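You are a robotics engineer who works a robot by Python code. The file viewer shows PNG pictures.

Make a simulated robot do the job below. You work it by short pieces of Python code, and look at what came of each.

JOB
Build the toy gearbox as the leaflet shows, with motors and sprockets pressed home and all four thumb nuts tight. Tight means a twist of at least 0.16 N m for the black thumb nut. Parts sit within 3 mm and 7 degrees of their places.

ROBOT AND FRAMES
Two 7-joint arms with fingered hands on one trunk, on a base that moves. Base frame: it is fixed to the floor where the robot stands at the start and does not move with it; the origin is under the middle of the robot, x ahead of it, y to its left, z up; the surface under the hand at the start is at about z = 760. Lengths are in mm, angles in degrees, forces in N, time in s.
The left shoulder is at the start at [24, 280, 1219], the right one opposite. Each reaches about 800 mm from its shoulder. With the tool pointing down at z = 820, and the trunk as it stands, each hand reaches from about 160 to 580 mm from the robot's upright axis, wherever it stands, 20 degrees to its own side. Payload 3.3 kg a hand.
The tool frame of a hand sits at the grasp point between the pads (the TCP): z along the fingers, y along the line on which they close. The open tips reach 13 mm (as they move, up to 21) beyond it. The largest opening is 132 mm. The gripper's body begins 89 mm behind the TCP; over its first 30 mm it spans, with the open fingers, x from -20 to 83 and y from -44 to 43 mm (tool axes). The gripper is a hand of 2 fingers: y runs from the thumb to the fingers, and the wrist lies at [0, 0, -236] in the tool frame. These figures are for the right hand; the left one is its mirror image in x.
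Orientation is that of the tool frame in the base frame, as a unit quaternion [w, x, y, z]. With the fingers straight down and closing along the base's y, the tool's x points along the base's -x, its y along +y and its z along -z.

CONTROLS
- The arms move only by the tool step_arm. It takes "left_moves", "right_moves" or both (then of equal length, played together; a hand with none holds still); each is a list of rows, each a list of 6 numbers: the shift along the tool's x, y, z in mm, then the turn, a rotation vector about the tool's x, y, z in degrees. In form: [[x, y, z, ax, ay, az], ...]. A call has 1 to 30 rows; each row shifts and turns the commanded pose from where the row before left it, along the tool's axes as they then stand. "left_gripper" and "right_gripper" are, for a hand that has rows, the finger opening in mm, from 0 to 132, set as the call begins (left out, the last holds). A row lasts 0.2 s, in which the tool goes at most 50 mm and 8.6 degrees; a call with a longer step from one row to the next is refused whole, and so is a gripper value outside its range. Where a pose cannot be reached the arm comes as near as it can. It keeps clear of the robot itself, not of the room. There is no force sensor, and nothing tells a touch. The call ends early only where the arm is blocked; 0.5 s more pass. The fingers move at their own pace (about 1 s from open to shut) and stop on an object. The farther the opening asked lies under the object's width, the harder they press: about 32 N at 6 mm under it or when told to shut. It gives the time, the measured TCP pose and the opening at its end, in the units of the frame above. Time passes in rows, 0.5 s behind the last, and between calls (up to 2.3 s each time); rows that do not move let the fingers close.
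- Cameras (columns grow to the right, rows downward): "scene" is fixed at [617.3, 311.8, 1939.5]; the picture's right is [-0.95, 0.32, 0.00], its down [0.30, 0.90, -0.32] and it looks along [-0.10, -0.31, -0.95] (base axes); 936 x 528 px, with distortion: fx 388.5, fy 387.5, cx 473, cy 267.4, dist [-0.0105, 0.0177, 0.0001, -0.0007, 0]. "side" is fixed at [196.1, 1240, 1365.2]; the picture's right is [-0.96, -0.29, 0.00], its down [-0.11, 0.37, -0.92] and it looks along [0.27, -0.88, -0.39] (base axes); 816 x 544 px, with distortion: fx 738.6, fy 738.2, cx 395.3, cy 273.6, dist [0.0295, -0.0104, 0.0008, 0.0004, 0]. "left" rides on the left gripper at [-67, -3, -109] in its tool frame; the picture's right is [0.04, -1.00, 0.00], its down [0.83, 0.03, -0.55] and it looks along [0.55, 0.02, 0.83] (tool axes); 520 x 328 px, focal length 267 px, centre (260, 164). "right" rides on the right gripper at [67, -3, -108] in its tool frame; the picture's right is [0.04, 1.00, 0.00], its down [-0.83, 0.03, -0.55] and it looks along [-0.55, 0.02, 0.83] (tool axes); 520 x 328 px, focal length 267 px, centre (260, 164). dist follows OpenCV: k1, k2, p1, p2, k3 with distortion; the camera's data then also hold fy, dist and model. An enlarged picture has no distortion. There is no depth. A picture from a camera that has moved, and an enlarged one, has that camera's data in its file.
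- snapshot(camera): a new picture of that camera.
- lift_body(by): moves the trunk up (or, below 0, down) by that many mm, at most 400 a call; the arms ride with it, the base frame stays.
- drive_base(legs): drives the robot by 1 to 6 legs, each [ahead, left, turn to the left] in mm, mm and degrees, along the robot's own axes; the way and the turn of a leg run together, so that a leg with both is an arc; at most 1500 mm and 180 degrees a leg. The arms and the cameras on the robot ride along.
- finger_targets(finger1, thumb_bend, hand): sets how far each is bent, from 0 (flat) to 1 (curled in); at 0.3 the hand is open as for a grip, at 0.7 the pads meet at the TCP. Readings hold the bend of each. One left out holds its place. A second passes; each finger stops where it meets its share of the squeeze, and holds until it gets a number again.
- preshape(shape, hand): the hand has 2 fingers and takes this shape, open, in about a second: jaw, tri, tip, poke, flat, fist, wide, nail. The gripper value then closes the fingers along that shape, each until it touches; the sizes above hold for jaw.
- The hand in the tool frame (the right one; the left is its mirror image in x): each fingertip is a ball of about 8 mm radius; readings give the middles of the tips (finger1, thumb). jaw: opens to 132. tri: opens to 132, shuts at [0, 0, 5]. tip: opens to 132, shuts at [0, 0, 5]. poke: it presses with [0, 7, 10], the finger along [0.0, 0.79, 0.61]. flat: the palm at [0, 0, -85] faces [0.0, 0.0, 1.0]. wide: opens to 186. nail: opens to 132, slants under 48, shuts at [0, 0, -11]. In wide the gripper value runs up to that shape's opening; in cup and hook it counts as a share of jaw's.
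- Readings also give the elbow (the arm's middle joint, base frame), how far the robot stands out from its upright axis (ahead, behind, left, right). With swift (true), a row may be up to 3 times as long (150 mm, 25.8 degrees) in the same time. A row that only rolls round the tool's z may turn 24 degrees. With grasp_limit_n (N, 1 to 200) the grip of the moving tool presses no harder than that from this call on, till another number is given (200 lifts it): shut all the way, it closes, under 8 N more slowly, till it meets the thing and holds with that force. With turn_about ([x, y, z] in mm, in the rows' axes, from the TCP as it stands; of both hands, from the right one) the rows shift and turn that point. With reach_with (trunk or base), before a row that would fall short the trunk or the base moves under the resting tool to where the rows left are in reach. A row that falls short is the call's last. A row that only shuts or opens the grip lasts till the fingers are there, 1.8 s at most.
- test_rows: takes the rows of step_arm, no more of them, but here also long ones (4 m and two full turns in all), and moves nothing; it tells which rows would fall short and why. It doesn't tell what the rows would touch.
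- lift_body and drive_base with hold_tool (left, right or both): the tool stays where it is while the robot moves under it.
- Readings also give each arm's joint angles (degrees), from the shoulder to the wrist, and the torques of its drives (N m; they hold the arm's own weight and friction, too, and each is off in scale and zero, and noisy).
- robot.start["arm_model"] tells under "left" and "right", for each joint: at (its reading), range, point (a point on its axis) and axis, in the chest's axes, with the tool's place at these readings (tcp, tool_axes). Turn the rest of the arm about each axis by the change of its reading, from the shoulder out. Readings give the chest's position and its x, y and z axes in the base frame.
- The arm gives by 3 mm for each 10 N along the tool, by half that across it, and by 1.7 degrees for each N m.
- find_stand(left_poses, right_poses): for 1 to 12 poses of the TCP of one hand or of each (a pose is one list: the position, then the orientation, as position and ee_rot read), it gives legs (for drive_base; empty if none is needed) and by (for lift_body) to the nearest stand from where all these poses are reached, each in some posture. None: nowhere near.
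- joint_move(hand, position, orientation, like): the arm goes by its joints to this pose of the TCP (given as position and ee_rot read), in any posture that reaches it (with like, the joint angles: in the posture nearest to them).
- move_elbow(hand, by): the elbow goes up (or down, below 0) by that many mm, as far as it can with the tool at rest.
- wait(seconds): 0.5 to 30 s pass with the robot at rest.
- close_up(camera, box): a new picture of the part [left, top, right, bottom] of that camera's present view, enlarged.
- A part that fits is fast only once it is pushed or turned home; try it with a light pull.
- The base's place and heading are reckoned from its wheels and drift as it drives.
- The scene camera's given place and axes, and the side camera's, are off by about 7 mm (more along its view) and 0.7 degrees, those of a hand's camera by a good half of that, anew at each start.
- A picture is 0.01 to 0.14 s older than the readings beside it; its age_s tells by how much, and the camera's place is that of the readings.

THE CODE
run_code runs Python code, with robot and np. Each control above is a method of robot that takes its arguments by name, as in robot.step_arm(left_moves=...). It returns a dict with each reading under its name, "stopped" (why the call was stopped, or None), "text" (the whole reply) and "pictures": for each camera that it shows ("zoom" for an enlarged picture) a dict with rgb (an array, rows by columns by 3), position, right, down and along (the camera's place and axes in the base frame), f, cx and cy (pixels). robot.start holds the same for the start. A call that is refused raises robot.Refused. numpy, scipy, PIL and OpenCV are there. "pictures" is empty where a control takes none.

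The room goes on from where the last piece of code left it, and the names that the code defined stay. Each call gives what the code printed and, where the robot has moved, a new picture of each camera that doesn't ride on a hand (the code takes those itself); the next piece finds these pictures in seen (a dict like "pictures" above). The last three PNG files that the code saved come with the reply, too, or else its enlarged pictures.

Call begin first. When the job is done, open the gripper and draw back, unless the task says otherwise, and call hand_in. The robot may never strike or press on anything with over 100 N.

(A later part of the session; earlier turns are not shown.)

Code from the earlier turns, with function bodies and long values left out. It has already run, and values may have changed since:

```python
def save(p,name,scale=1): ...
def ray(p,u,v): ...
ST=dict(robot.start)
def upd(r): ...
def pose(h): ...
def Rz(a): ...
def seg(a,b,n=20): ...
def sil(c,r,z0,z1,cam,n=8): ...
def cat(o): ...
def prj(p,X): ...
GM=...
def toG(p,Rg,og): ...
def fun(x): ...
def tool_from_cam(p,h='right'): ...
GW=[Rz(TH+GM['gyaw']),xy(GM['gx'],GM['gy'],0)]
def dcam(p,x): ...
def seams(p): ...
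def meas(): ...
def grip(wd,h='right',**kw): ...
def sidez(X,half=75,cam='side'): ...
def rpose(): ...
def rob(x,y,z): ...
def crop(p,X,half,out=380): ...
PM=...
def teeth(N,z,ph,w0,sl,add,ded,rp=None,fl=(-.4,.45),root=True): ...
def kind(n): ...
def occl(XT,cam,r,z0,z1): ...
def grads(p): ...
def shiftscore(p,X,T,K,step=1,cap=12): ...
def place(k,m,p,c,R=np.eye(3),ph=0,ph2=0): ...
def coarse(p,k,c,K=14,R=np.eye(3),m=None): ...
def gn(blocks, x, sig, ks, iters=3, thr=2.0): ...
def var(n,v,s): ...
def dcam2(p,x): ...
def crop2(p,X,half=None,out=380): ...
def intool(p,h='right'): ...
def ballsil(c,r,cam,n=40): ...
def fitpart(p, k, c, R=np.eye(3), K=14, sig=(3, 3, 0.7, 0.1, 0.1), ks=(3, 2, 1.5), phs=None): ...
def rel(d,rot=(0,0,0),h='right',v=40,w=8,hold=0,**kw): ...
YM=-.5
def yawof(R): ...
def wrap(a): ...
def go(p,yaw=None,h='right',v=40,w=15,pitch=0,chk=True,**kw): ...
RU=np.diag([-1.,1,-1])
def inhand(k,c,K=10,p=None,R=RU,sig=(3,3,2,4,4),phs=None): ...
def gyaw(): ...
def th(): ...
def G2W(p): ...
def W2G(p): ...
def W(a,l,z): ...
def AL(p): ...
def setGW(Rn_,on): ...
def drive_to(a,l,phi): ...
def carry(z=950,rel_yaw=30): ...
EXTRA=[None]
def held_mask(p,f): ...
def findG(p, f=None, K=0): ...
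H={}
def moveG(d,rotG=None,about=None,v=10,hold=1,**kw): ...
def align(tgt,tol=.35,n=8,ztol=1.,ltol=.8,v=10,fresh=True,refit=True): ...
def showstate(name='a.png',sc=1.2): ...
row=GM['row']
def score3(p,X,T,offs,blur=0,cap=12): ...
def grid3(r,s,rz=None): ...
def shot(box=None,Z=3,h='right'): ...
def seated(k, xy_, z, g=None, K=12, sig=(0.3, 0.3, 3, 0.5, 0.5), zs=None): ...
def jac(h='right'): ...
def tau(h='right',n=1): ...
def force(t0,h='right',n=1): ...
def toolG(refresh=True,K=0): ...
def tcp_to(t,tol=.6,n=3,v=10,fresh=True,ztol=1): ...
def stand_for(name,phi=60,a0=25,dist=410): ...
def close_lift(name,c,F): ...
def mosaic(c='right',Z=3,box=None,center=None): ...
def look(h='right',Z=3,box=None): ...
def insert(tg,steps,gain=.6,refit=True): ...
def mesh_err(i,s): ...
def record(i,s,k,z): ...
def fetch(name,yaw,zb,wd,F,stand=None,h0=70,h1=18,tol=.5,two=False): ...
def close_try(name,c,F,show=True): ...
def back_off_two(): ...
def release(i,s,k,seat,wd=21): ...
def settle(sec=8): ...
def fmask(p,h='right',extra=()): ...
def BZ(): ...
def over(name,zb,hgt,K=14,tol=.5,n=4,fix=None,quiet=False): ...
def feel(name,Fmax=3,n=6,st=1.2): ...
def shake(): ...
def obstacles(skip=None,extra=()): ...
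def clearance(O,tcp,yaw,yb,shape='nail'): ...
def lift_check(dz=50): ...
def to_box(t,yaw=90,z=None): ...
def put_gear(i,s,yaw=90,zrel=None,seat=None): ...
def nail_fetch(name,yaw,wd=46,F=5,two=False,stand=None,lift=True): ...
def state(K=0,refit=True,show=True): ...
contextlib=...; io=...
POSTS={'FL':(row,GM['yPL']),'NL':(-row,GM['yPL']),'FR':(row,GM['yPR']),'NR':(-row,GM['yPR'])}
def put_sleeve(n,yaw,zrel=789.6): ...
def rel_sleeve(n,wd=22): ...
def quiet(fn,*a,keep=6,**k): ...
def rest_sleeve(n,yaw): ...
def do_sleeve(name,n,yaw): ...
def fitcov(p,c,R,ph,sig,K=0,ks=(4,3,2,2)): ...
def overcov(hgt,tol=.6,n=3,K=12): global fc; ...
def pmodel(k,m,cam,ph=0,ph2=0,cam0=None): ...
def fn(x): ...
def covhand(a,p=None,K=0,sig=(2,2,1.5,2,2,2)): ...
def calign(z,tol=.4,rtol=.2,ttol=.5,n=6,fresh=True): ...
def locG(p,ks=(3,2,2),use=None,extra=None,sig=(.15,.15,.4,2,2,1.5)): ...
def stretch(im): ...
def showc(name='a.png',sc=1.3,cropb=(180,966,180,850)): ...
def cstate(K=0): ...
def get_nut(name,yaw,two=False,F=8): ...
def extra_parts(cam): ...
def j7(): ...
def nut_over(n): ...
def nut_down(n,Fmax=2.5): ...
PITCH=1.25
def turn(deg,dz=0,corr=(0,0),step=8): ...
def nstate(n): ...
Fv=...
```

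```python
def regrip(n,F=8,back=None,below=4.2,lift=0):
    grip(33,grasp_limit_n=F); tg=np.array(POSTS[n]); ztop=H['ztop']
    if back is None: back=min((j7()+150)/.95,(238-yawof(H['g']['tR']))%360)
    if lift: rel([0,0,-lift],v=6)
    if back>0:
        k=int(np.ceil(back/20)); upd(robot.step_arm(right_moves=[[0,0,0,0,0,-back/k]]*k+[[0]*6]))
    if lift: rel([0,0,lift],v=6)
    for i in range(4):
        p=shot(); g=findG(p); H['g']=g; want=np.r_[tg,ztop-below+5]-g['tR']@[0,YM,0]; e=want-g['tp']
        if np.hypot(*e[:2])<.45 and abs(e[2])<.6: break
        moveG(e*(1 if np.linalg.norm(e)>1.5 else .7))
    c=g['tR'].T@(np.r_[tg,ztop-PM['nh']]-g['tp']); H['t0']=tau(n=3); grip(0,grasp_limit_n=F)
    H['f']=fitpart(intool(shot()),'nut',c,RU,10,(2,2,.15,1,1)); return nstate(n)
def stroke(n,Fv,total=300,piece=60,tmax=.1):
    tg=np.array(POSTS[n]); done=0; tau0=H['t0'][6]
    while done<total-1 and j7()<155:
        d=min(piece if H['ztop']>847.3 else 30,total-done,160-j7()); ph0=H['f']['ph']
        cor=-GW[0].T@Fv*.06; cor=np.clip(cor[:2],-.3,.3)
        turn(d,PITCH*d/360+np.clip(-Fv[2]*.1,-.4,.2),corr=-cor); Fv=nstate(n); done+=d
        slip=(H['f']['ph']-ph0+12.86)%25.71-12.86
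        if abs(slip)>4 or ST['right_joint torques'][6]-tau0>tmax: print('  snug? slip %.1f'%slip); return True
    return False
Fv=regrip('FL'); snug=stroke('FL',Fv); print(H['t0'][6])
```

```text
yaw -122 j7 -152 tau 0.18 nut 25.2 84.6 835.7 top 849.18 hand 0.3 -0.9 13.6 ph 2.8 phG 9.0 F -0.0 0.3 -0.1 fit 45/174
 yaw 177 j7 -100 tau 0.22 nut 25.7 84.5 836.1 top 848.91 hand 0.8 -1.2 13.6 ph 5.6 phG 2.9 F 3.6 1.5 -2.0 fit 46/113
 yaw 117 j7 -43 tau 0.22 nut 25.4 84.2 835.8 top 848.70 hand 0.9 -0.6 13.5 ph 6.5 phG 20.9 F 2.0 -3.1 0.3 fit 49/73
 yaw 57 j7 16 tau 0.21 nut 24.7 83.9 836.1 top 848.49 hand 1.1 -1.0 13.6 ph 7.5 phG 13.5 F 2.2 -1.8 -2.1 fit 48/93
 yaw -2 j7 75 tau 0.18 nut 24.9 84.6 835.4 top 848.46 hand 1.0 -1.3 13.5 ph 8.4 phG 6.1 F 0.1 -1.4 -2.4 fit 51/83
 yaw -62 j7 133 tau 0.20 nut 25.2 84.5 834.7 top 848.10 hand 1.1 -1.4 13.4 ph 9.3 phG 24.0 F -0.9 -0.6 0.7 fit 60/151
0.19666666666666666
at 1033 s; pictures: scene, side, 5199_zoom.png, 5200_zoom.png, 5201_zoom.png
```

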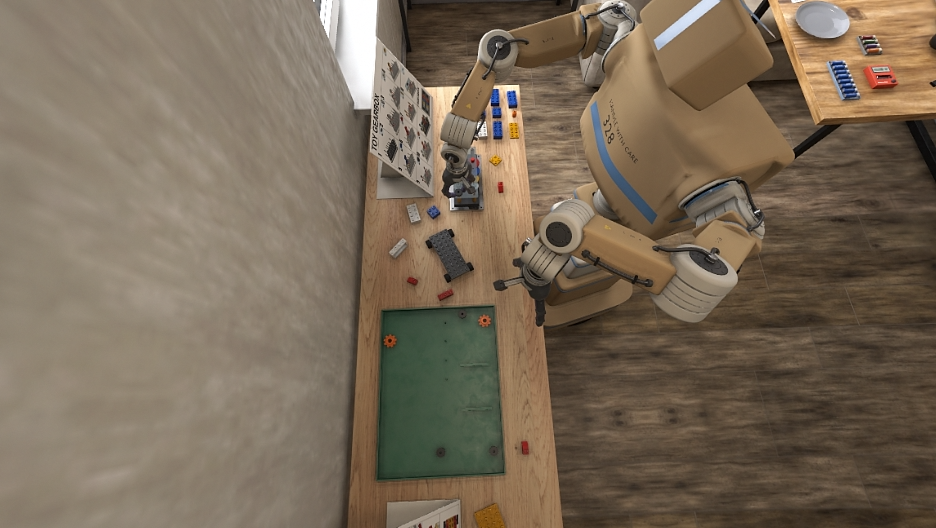

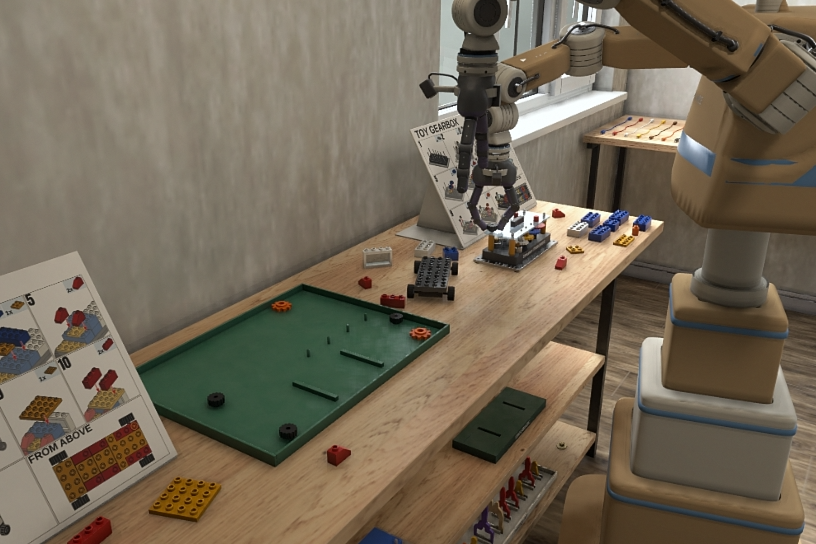

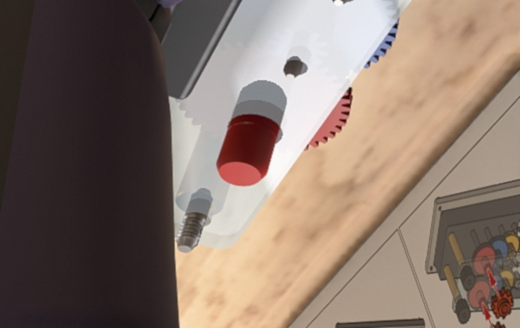

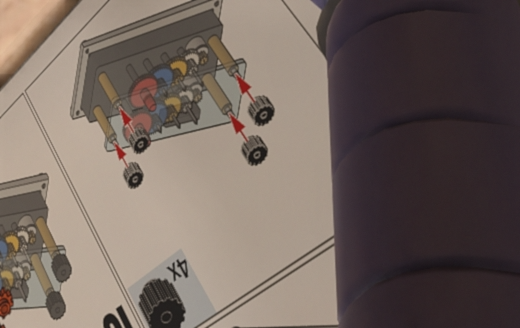

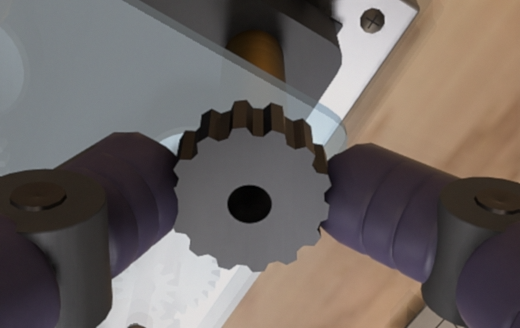

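```python
import inspect
Fv=regrip('FL'); snug=stroke('FL',Fv); print(snug)
```

```text
yaw -125 j7 -148 tau 0.21 nut 24.9 83.9 833.9 top 848.31 hand -0.5 -0.4 14.1 ph 20.1 phG 23.7 F 1.5 0.1 -3.8 fit 43/168
 yaw 175 j7 -99 tau 0.22 nut 24.4 84.5 833.5 top 847.87 hand -0.5 -0.4 14.0 ph 22.7 phG 18.0 F 3.9 -1.2 0.3 fit 40/125
 yaw 115 j7 -41 tau 0.22 nut 25.0 85.3 833.9 top 848.17 hand -1.0 -1.7 13.9 ph 23.1 phG 9.7 F 4.4 -0.8 0.1 fit 43/65
 yaw 55 j7 19 tau 0.23 nut 25.3 84.7 833.9 top 847.66 hand -0.9 -2.1 13.9 ph 23.7 phG 1.8 F 5.4 -1.3 -2.4 fit 47/101
 yaw -5 j7 78 tau 0.23 nut 26.0 84.5 833.3 top 847.62 hand -1.4 -1.8 13.8 ph 24.1 phG 19.3 F 3.4 -3.7 1.0 fit 48/86
 yaw -65 j7 139 tau 0.24 nut 25.4 83.7 833.1 top 847.38 hand -1.6 -1.4 13.7 ph -1.0 phG 11.5 F 0.6 -2.6 -3.4 fit 59/161
False
at 1050 s; pictures: scene, side, 5283_zoom.png, 5284_zoom.png, 5285_zoom.png
```

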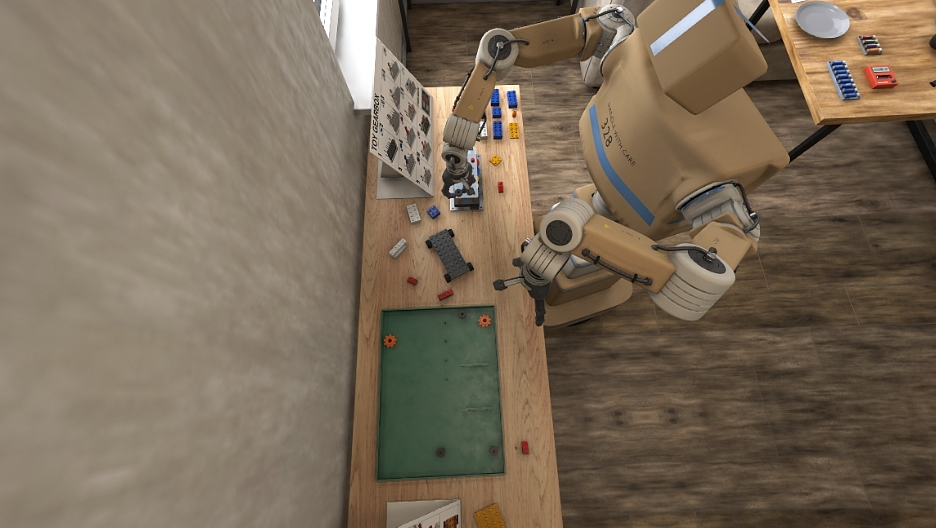

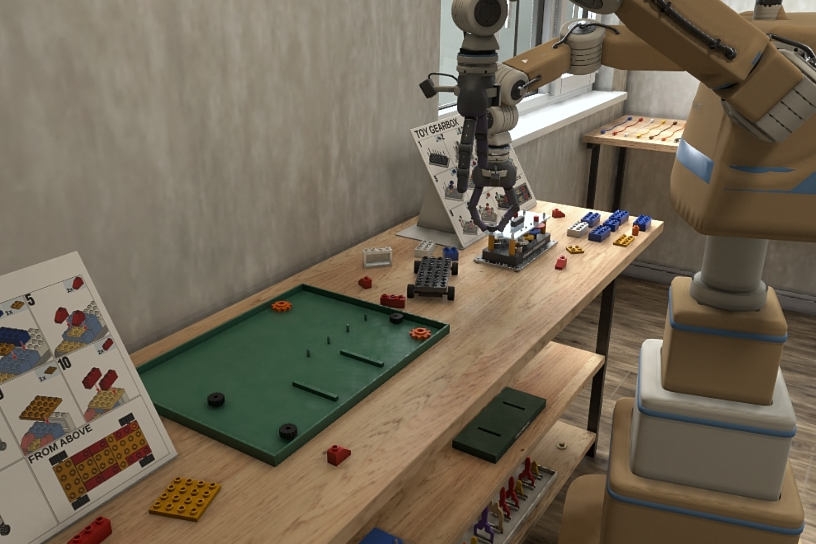

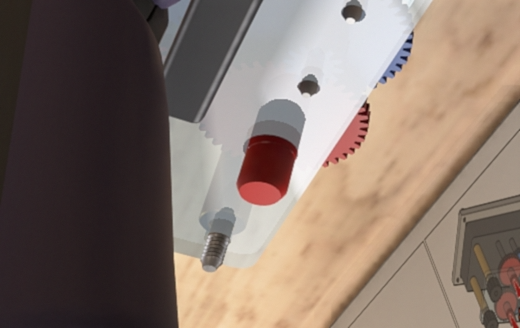

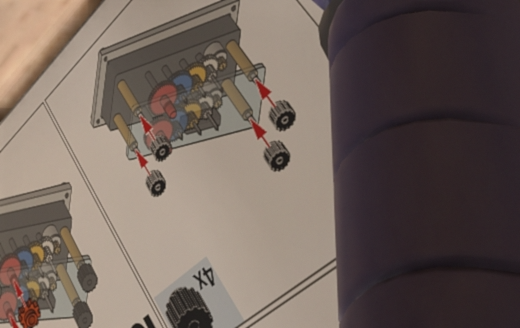

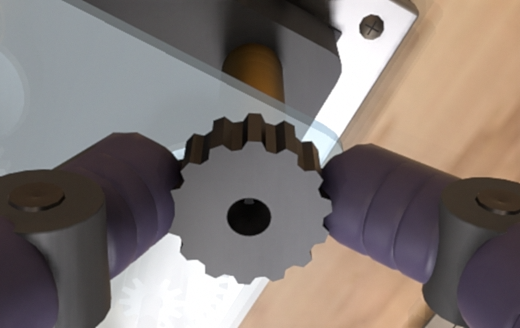

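```python
Fv=regrip('FL'); snug=stroke('FL',Fv,piece=30); print(snug)
save(sidez(G2W([*POSTS['FL'],838])+[5,-8,0],45),'a.png')
```

```text
yaw -122 j7 -151 tau 0.19 nut 24.9 84.1 833.3 top 847.53 hand -0.2 -0.6 14.7 ph 4.7 phG 11.1 F 0.8 0.7 -2.5 fit 45/174
 yaw -152 j7 -126 tau 0.22 nut 25.0 84.3 833.1 top 846.80 hand -0.5 -0.6 14.7 ph 9.0 phG 11.1 F -0.4 -0.4 0.3 fit 45/127
  snug? slip 4.3
True
at 1059 s; pictures: scene, side, a.png
```

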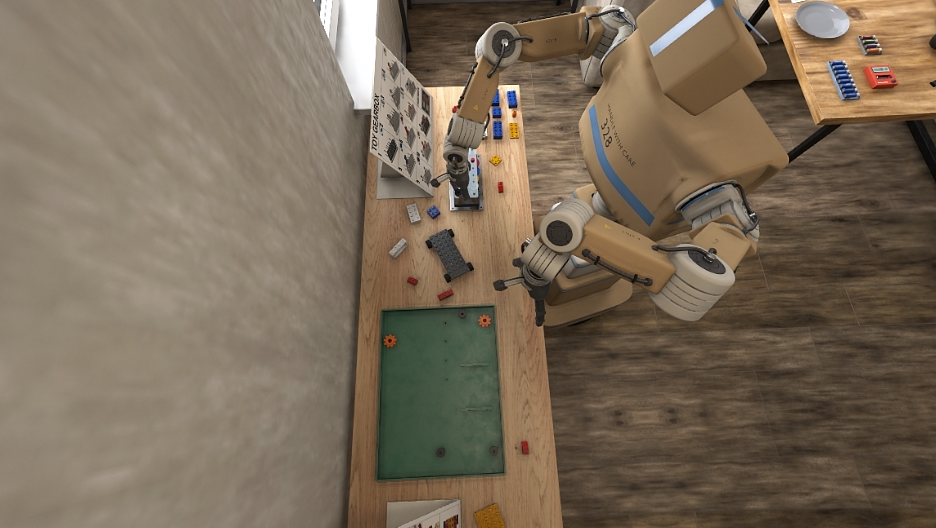

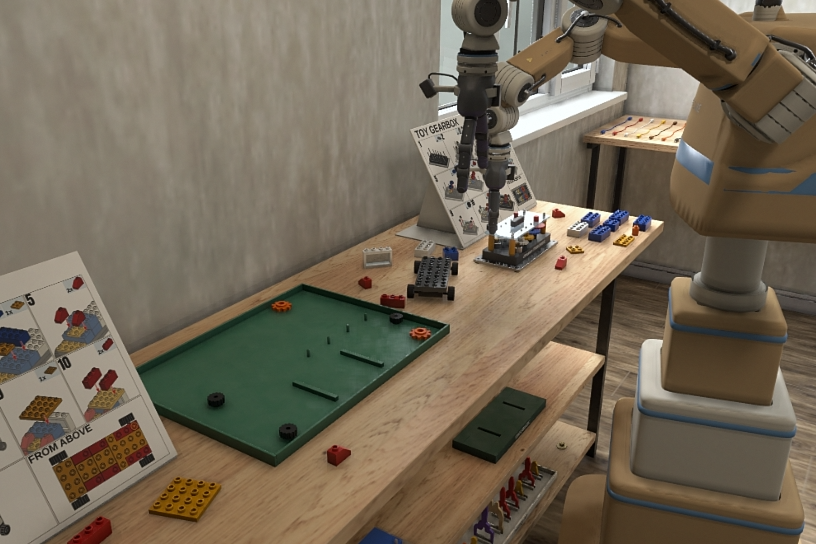

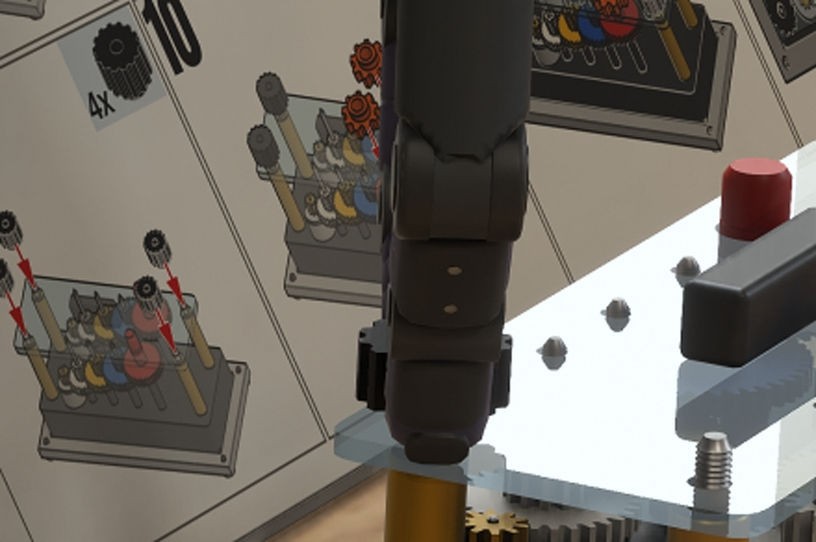

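```python
for i in range(3):
    turn(10,0.02); Fv=nstate('FL'); print(np.round(tau(n=3),3))
```

```text
yaw -162 j7 -118 tau 0.17 nut 25.4 84.5 833.7 top 846.78 hand -0.1 -0.8 14.7 ph 9.3 phG 1.5 F -0.7 0.4 -1.6 fit 49/119
[20.96  1.31  4.31 -1.65 -0.02 -0.68  0.19]
 yaw -172 j7 -108 tau 0.21 nut 25.0 84.5 833.3 top 846.97 hand -0.1 -0.6 14.6 ph 9.3 phG 17.2 F 2.4 -0.8 1.2 fit 46/116
[18.35  0.61  4.54 -0.27 -0.03  0.22  0.2 ]
 yaw 178 j7 -100 tau 0.25 nut 25.0 84.6 833.4 top 847.00 hand -0.2 -0.6 14.6 ph 9.3 phG 7.4 F 1.4 -1.1 0.4 fit 46/119
[19.12  0.64  4.41 -0.72  0.02 -0.19  0.22]
at 1064 s; pictures: scene, side, 5373_zoom.png, 5374_zoom.png, 5375_zoom.png
```

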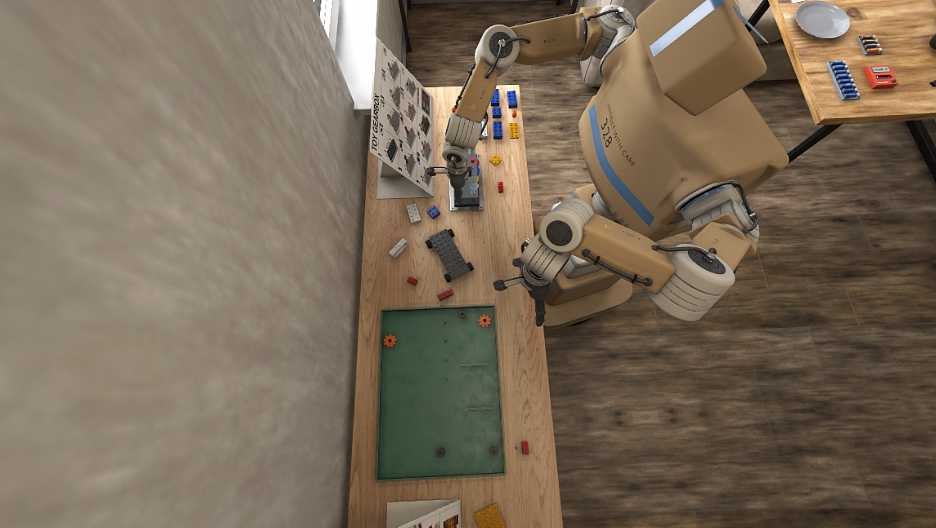

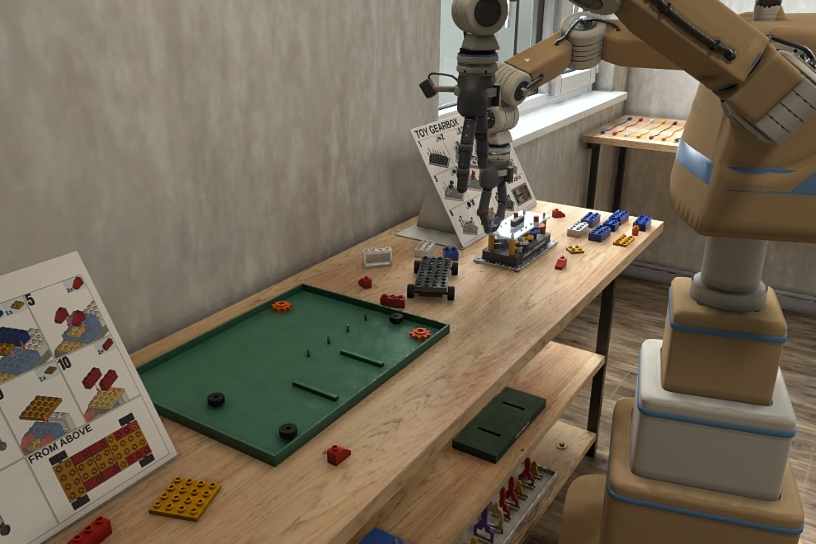

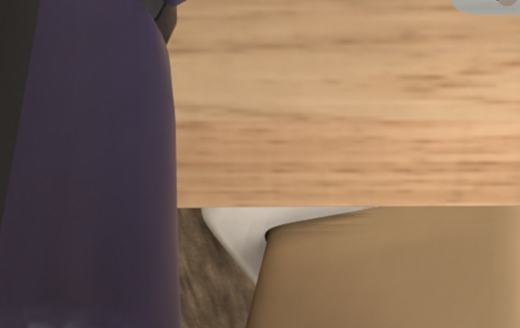

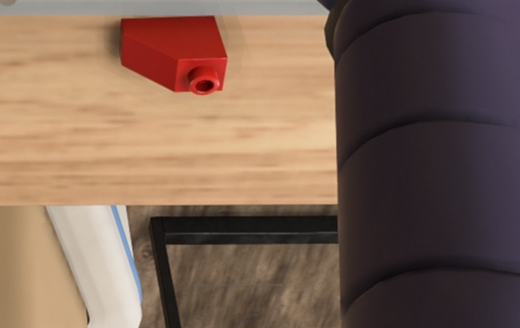

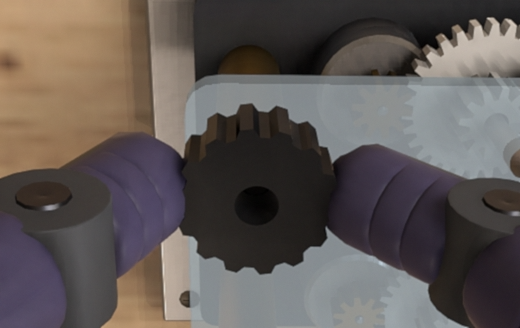

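```python
def stroke(n,Fv,total=300,piece=64,tmax=.1,zs=847.3,small=18):
    tg=np.array(POSTS[n]); done=0; tau0=.2; first=True
    while done<total-1 and j7()<155:
        d=min(piece if H['ztop']>zs else small,total-done,160-j7()); ph0=H['f']['ph']
        cor=-GW[0].T@Fv*.06; cor=np.clip(cor[:2],-.3,.3)
        turn(d,PITCH*d/360+np.clip(-Fv[2]*.1,-.4,.2)*min(1,d/40),corr=-cor*min(1,d/40)); Fv=nstate(n); done+=d
        slip=(H['f']['ph']-ph0+12.86)%25.71-12.86
        if (abs(slip)>(5.5 if first else 4)) or ST['right_joint torques'][6]-tau0>tmax: print('  snug? slip %.1f'%slip); return True
        first=False
    return False
snug=stroke('FL',Fv); print(snug)
```

```text
yaw 160 j7 -84 tau 0.19 nut 25.2 84.7 833.7 top 847.12 hand 0.3 -0.7 14.5 ph 9.6 phG 15.6 F 2.6 -1.3 -0.9 fit 46/117
 yaw 142 j7 -66 tau 0.21 nut 25.2 84.6 833.7 top 847.14 hand 0.3 -1.1 14.5 ph 10.2 phG 23.3 F 4.5 -0.9 -1.6 fit 45/103
 yaw 124 j7 -50 tau 0.20 nut 25.3 84.6 833.8 top 846.99 hand 0.2 -1.1 14.4 ph 10.8 phG 5.9 F 4.1 -1.5 1.4 fit 47/69
 yaw 106 j7 -32 tau 0.20 nut 25.2 84.7 833.7 top 847.17 hand -0.1 -0.8 14.3 ph 11.3 phG 14.4 F 1.7 -0.7 0.7 fit 47/67
 yaw 88 j7 -14 tau 0.22 nut 25.2 84.6 833.7 top 847.05 hand -0.0 -0.9 14.3 ph 11.6 phG 22.5 F 3.7 -1.3 0.4 fit 48/121
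 yaw 70 j7 4 tau 0.17 nut 25.0 84.4 833.7 top 846.82 hand 0.4 -1.1 14.3 ph 11.8 phG 4.5 F 3.5 -2.6 -1.9 fit 51/87
 yaw 52 j7 21 tau 0.20 nut 25.1 84.5 833.6 top 846.85 hand 0.3 -1.1 14.3 ph 12.3 phG 13.0 F 2.4 -3.0 -0.3 fit 50/97
 yaw 34 j7 38 tau 0.24 nut 25.1 84.5 833.6 top 846.86 hand 0.0 -1.0 14.2 ph 12.4 phG 20.8 F 3.4 -1.6 -2.8 fit 51/108
 yaw 16 j7 59 tau 0.24 nut 25.2 84.6 833.5 top 846.95 hand 0.1 -0.9 14.2 ph 13.0 phG 3.1 F 1.8 -2.6 -3.2 fit 48/75
 yaw -2 j7 76 tau 0.17 nut 25.3 84.6 833.4 top 846.84 hand -0.1 -0.9 14.1 ph 13.2 phG 11.3 F 1.9 -2.6 -1.6 fit 52/90
 yaw -20 j7 93 tau 0.21 nut 25.3 84.6 833.2 top 846.65 hand -0.1 -1.1 14.0 ph 13.4 phG 19.0 F 1.2 -3.1 -1.7 fit 58/90
 yaw -38 j7 111 tau 0.23 nut 25.1 84.6 833.4 top 846.49 hand 0.2 -1.1 14.0 ph 13.7 phG 1.6 F -0.6 -2.4 -2.0 fit 62/101
 yaw -56 j7 129 tau 0.21 nut 25.3 84.3 833.0 top 846.63 hand 0.1 -0.9 13.8 ph 13.9 phG 9.6 F 0.1 -1.7 -0.5 fit 59/154
 yaw -74 j7 146 tau 0.22 nut 25.1 84.3 832.9 top 846.61 hand -0.1 -1.2 13.7 ph 14.0 phG 16.8 F -1.1 -2.3 -1.7 fit 59/188
 yaw -88 j7 158 tau 0.24 nut 25.1 84.3 832.9 top 846.58 hand 0.2 -1.2 13.7 ph 14.2 phG 3.6 F -0.0 -0.9 -0.7 fit 57/210
False
at 1079 s; pictures: scene, side, 5511_zoom.png, 5512_zoom.png, 5513_zoom.png
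```

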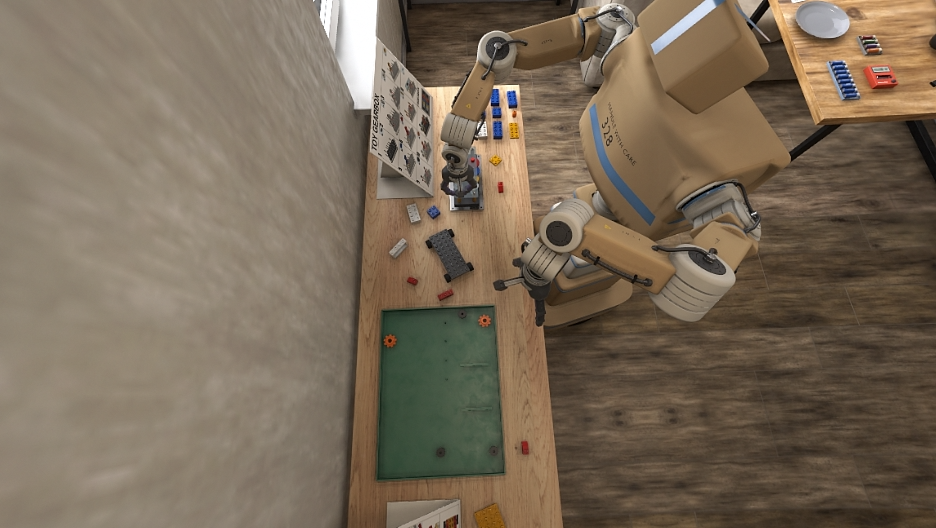

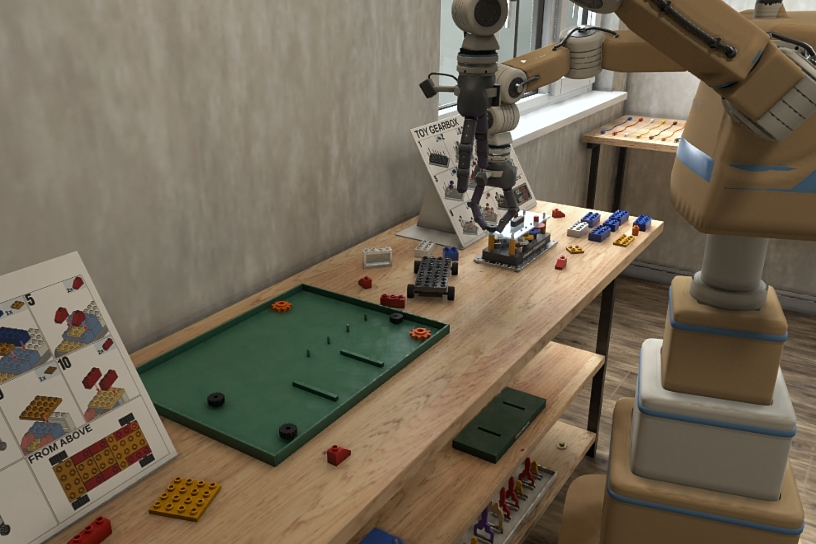

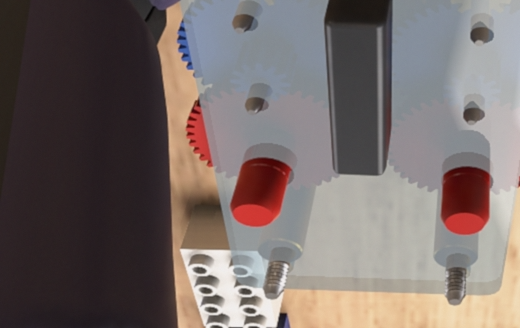

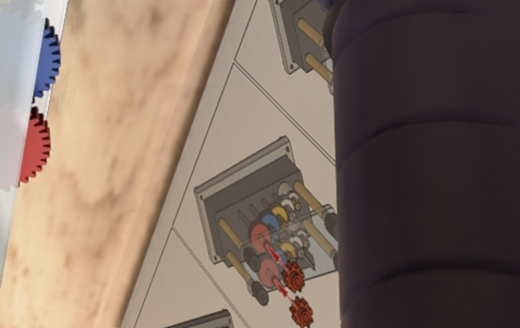

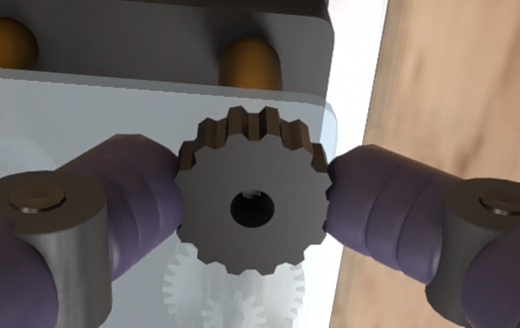

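```python
Fv=regrip('FL',below=3.9); snug=stroke('FL',Fv); print(snug)
save(sidez(G2W([*POSTS['FL'],838])+[5,-8,0],45),'a.png')
```

```text
yaw -123 j7 -150 tau 0.19 nut 25.3 85.0 833.6 top 846.58 hand 0.7 -0.8 14.1 ph 23.8 phG 3.4 F -0.7 -0.3 0.9 fit 46/184
 yaw -141 j7 -135 tau 0.19 nut 25.3 84.6 833.4 top 847.39 hand 1.2 -0.8 14.1 ph 2.2 phG 15.2 F 1.9 0.1 -1.3 fit 51/130
 yaw 155 j7 -79 tau 0.24 nut 25.9 84.3 833.9 top 846.21 hand 1.3 -1.1 14.1 ph 3.4 phG 3.9 F 3.4 -1.6 -2.6 fit 49/121
 yaw 137 j7 -64 tau 0.23 nut 25.9 84.1 833.6 top 845.74 hand 1.5 -0.9 14.2 ph 3.4 phG 11.5 F 2.8 -3.7 -1.5 fit 52/89
 yaw 119 j7 -44 tau 0.20 nut 25.5 84.0 833.6 top 846.21 hand 1.7 -0.5 14.1 ph 4.3 phG 20.0 F 2.0 -3.6 -0.6 fit 45/71
 yaw 101 j7 -25 tau 0.16 nut 25.4 83.9 833.9 top 846.38 hand 1.8 -0.5 14.1 ph 5.6 phG 3.4 F -0.6 -3.3 -0.5 fit 46/71
 yaw 83 j7 -7 tau 0.20 nut 25.1 83.8 833.8 top 846.23 hand 2.1 -0.5 14.2 ph 6.6 phG 12.4 F 0.6 -2.2 -2.9 fit 48/112
 yaw 65 j7 11 tau 0.19 nut 24.9 84.1 833.4 top 846.10 hand 2.3 -0.7 14.2 ph 6.9 phG 20.2 F -1.0 -3.1 1.6 fit 44/95
 yaw 47 j7 27 tau 0.17 nut 24.7 84.0 833.4 top 846.03 hand 2.3 -0.6 14.2 ph 7.7 phG 3.0 F 0.4 -1.4 -3.3 fit 42/104
 yaw 29 j7 44 tau 0.21 nut 24.5 84.2 833.5 top 846.03 hand 2.5 -0.9 14.2 ph 8.4 phG 11.8 F 0.2 -1.3 -2.1 fit 46/88
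 yaw 11 j7 62 tau 0.21 nut 24.5 84.0 837.3 top 849.70 hand 2.5 -0.7 14.2 ph 9.5 phG 20.2 F -0.3 -0.1 -3.5 fit 47/65
 yaw -53 j7 125 tau 0.29 nut 25.1 84.6 832.7 top 845.86 hand 4.3 -1.0 14.1 ph 0.9 phG 25.2 F 1.7 -3.7 2.9 fit 56/116
  snug? slip -8.6
True
at 1101 s; pictures: scene, side, a.png
```

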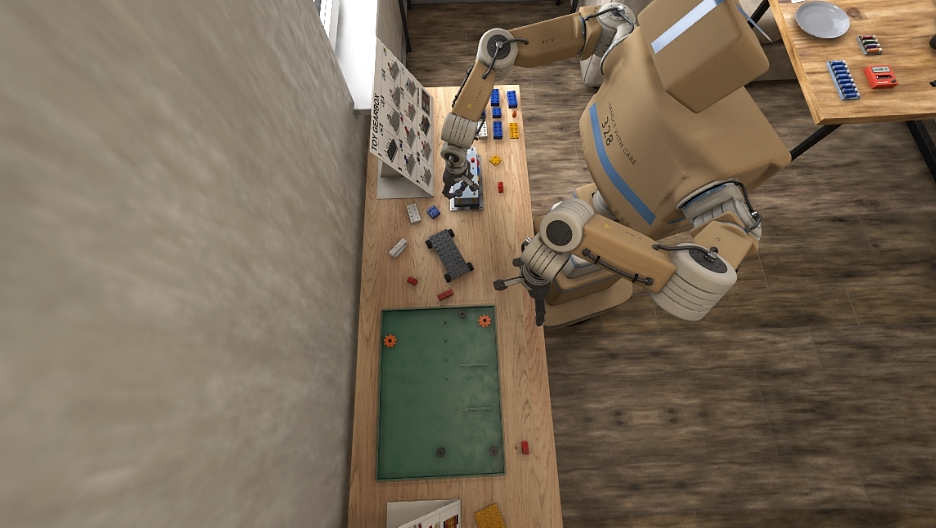

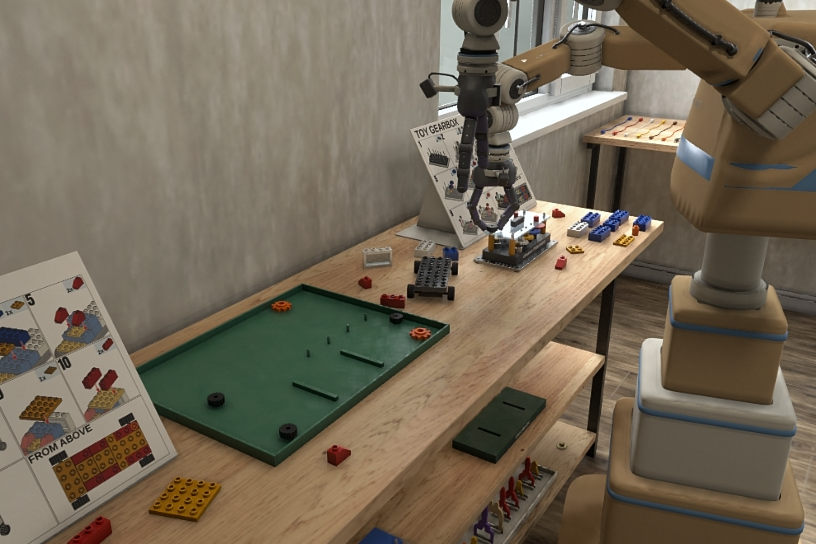

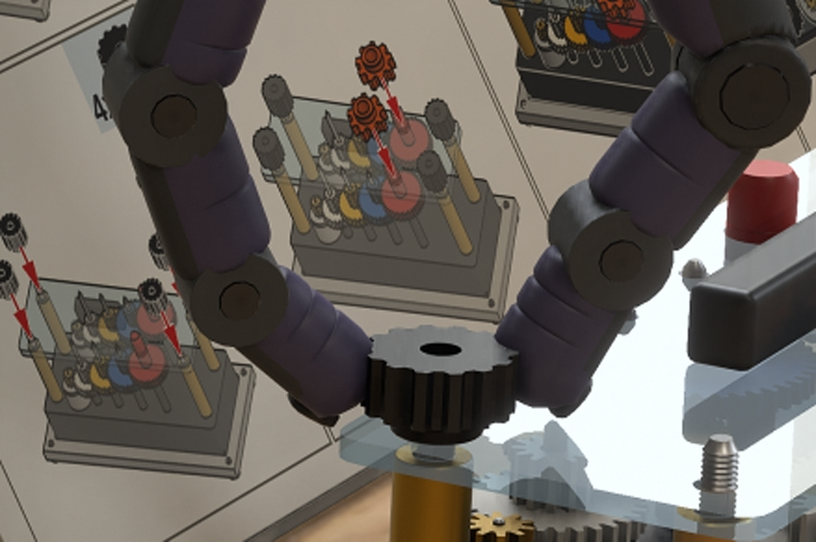

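```python
H['ztop']=845.9
def tighten(n,goal=.27,step=4,maxn=12,base=None):
    base=H['t0'][6] if base is None else base; out=[]
    for i in range(maxn):
        turn(step,0,step=4); quiet(nstate,n); t=tau(n=4)[6]-base
        Fv=force(H['t0'])
        print('  %d yaw %.1f twist %.3f hand %.1f %.1f %.1f ph %.1f phG %.1f top %.2f F %.1f %.1f %.1f open %.1f'%(i,yawof(H['g']['tR']),t,*H['f']['c'],H['f']['ph'],H['ph']%(360/14),H['ztop'],*Fv,ST['right_grip_width']))
        out.append(t)
        if t>=goal or abs(H['f']['c'][0])>3.5 or j7()>157: break
    return out
Fv=regrip('FL',F=22,back=35,below=3.4); print(H['t0'], tau(n=4))
o=tighten('FL',maxn=4,base=.2)
```

```text
 yaw -18 j7 94 tau 0.21 nut 25.8 84.4 831.7 top 845.75 hand -0.5 0.3 14.8 ph 17.8 phG 25.7 F -0.1 -0.2 -2.5 fit 44/88
[19.87  0.99  4.45 -0.74 -0.01 -0.24  0.19] [21.32  0.82  5.12 -0.89  0.24 -0.3   0.23]
 yaw -22 j7 98 tau 0.29 nut 25.7 84.5 831.9 top 845.79 hand -0.3 0.3 14.7 ph 19.0 phG 23.0 F -0.9 0.2 -1.8 fit 50/84
  0 yaw -21.7 twist 0.088 hand -0.3 0.3 14.7 ph 19.0 phG 23.0 top 845.79 F -1.3 0.3 -3.1 open 20.2
 yaw -26 j7 101 tau 0.32 nut 25.6 84.5 832.0 top 845.75 hand -0.1 0.2 14.6 ph 19.3 phG 19.4 F -1.4 -0.1 -2.5 fit 49/98
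  1 yaw -25.6 twist 0.083 hand -0.1 0.2 14.6 ph 19.3 phG 19.4 top 845.75 F -1.2 0.4 -3.2 open 20.2
 yaw -30 j7 105 tau 0.32 nut 25.5 84.2 831.8 top 845.84 hand -0.0 0.2 14.6 ph 19.7 phG 15.5 F -1.1 0.2 -2.6 fit 55/89
  2 yaw -29.8 twist 0.093 hand -0.0 0.2 14.6 ph 19.7 phG 15.5 top 845.84 F -0.9 -0.0 -3.4 open 20.2
 yaw -34 j7 108 tau 0.26 nut 25.5 84.5 832.1 top 845.69 hand -0.4 0.3 14.5 ph 20.0 phG 11.9 F 1.3 0.0 -2.8 fit 58/100
  3 yaw -33.8 twist 0.073 hand -0.4 0.3 14.5 ph 20.0 phG 11.9 top 845.69 F 1.7 -0.3 -2.4 open 20.2
at 1115 s; pictures: scene, side, 5746_zoom.png, 5747_zoom.png, 5748_zoom.png
```

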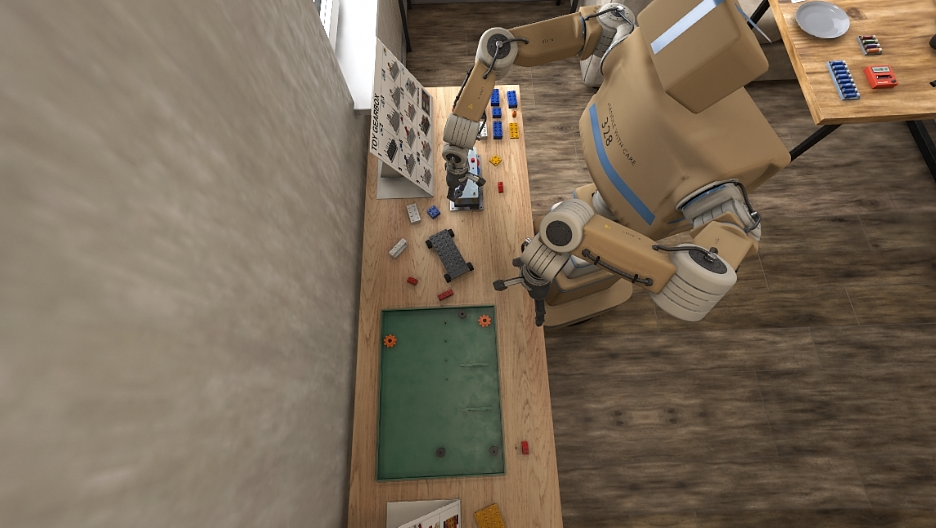

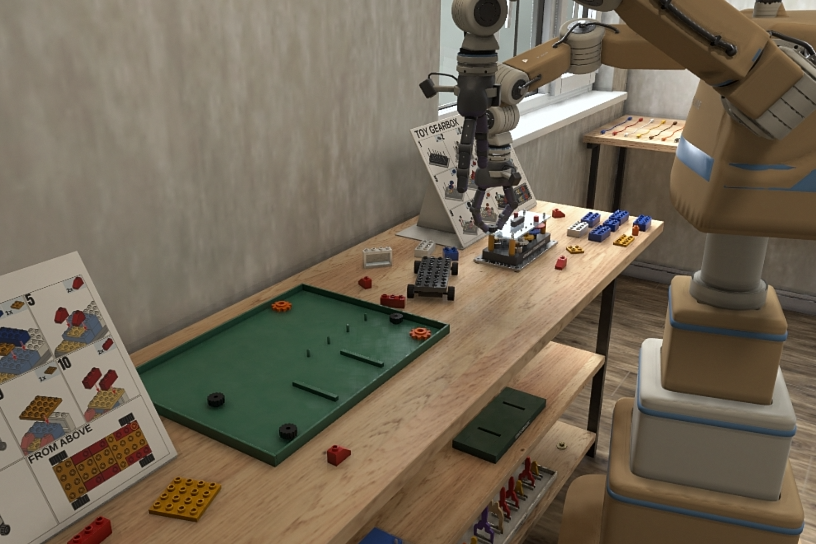

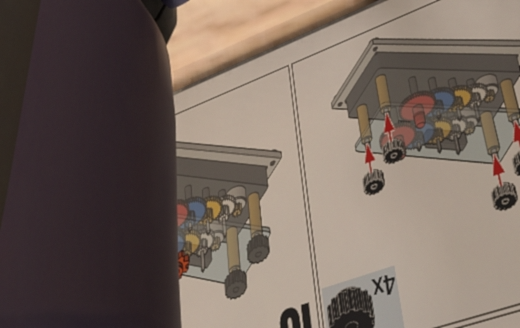

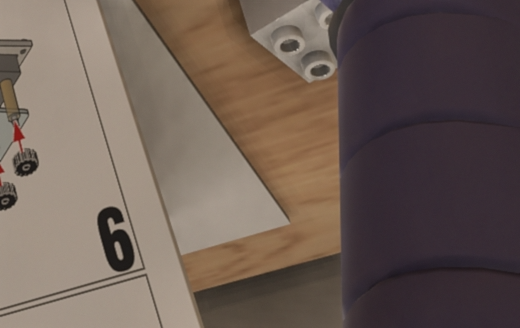

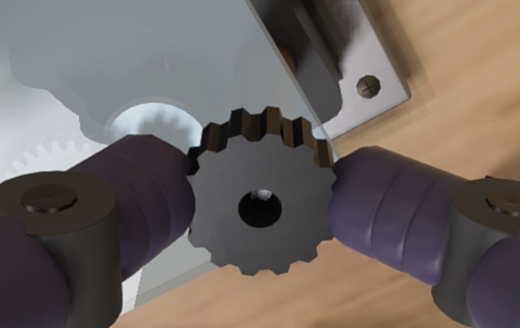

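```python
def tighten(n,goal=.27,step=4,maxn=12,base=.2):
    out=[]
    for i in range(maxn):
        turn(step,PITCH*step/360,step=4); t1=ST['right_joint torques'][6]-base
        with contextlib.redirect_stdout(io.StringIO()): nstate(n)
        t=tau(n=4)[6]-base
        Fv=force(H['t0'])
        print('  %d yaw %.1f j7 %.0f twist %.3f (%.2f) hand %.1f %.1f %.1f ph %.1f phG %.1f top %.2f F %.1f %.1f %.1f open %.1f'%(i,yawof(H['g']['tR']),j7(),t,t1,*H['f']['c'],H['f']['ph'],H['ph']%(360/14),H['ztop'],*Fv,ST['right_grip_width']))
        out.append(t)
        if t>=goal or abs(H['f']['c'][0])>3.5 or j7()>159-step: break
    return out
o=tighten('FL',step=8,maxn=6)
```

```text
0 yaw -41.9 j7 117 twist 0.050 (0.02) hand -0.3 0.5 14.4 ph -0.5 phG 9.1 top 845.70 F -0.4 -0.7 -2.4 open 20.3
  1 yaw -49.4 j7 124 twist 0.095 (0.13) hand -0.0 0.4 14.3 ph 6.5 phG 8.5 top 844.44 F -0.7 0.1 -3.2 open 20.2
  2 yaw -57.8 j7 133 twist 0.093 (0.06) hand -0.2 0.4 14.2 ph 7.5 phG 1.1 top 845.64 F 1.4 -0.7 -1.4 open 20.2
  3 yaw -65.3 j7 140 twist 0.117 (0.10) hand 0.1 0.3 14.1 ph 8.5 phG 20.4 top 845.70 F -1.2 0.2 -3.2 open 20.2
  4 yaw -73.6 j7 147 twist 0.143 (0.16) hand 0.3 0.1 14.0 ph 10.2 phG 13.7 top 845.78 F -2.0 -0.9 -2.7 open 20.2
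  5 yaw -81.6 j7 154 twist 0.150 (0.18) hand 0.6 0.1 14.0 ph 11.2 phG 6.8 top 845.77 F 1.6 -0.2 -2.3 open 20.0
at 1129 s; pictures: scene, side, 5819_zoom.png, 5820_zoom.png, 5821_zoom.png
```

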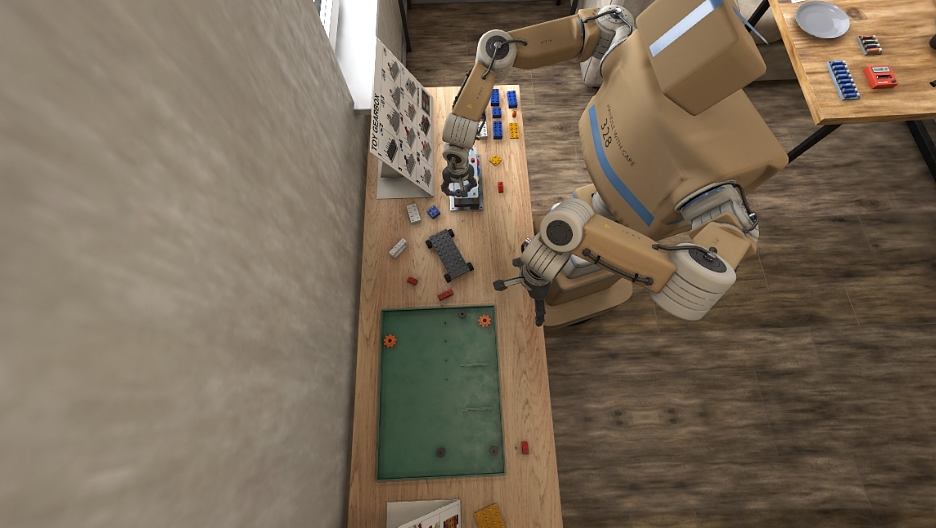

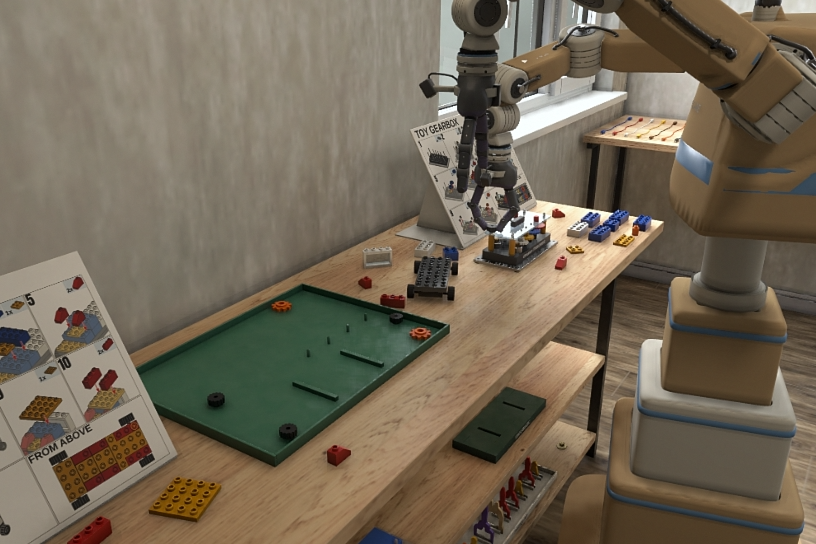

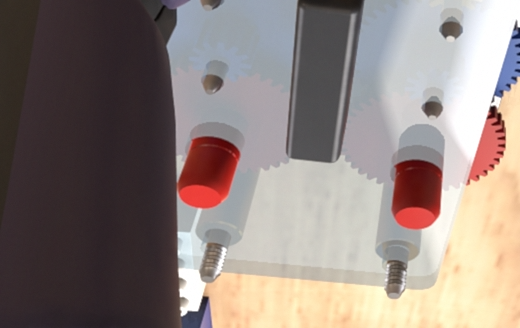

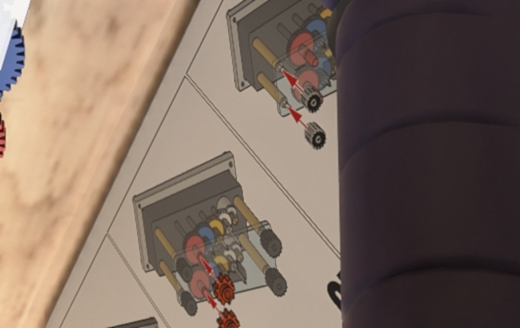

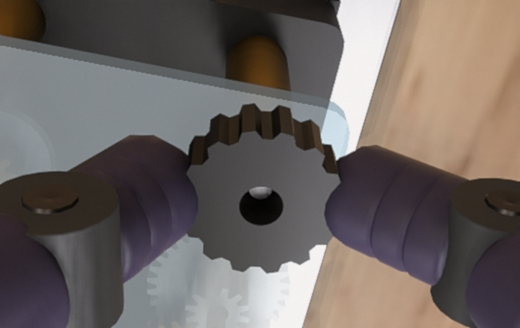

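```python
H['ztop']=845.7
Fv=regrip('FL',F=32,back=115,below=3.4); print(H['t0'], tau(n=4))
o=tighten('FL',step=8,maxn=8,goal=.24)
```

```text
yaw 33 j7 51 tau 0.20 nut 25.5 84.8 831.8 top 845.76 hand -0.7 -0.6 15.2 ph 0.4 phG 7.7 F -0.3 0.2 -1.6 fit 46/102
[19.51  1.01  4.05 -1.28  0.01 -0.23  0.18] [20.77  1.12  4.32 -1.41  0.01 -0.28  0.21]
  0 yaw 25.5 j7 57 twist 0.145 (0.15) hand -0.7 -0.3 15.1 ph 4.7 phG 4.5 top 845.81 F -0.9 0.6 -4.0 open 21.3
  1 yaw 17.5 j7 64 twist 0.167 (0.16) hand -0.6 -0.4 15.1 ph 5.3 phG 22.8 top 845.86 F -0.6 0.8 -3.3 open 21.2
  2 yaw 9.2 j7 70 twist 0.198 (0.23) hand -0.4 -0.5 15.0 ph 5.7 phG 14.9 top 845.60 F -2.5 -1.2 -4.2 open 21.1
  3 yaw 1.6 j7 77 twist 0.200 (0.22) hand -0.5 -0.5 15.0 ph 6.2 phG 7.8 top 845.82 F -1.9 -0.8 -3.5 open 21.5
  4 yaw -6.5 j7 84 twist 0.230 (0.26) hand -0.3 -0.6 14.9 ph 6.8 phG 0.3 top 845.77 F -1.2 -1.5 -4.0 open 21.5
  5 yaw -14.5 j7 91 twist 0.158 (0.17) hand -1.8 -1.0 14.9 ph 18.5 phG 4.0 top 844.52 F -4.9 -0.1 -4.3 open 21.5
  6 yaw -22.5 j7 98 twist 0.133 (0.13) hand -0.9 -0.6 14.8 ph 21.4 phG 24.6 top 845.69 F -3.2 -0.9 -4.6 open 21.7
  7 yaw -30.5 j7 105 twist 0.212 (0.18) hand -0.1 -0.6 14.7 ph 0.9 phG 21.8 top 845.59 F -1.1 -1.5 -4.1 open 21.7
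at 1155 s; pictures: scene, side, 5957_zoom.png, 5958_zoom.png, 5959_zoom.png
```

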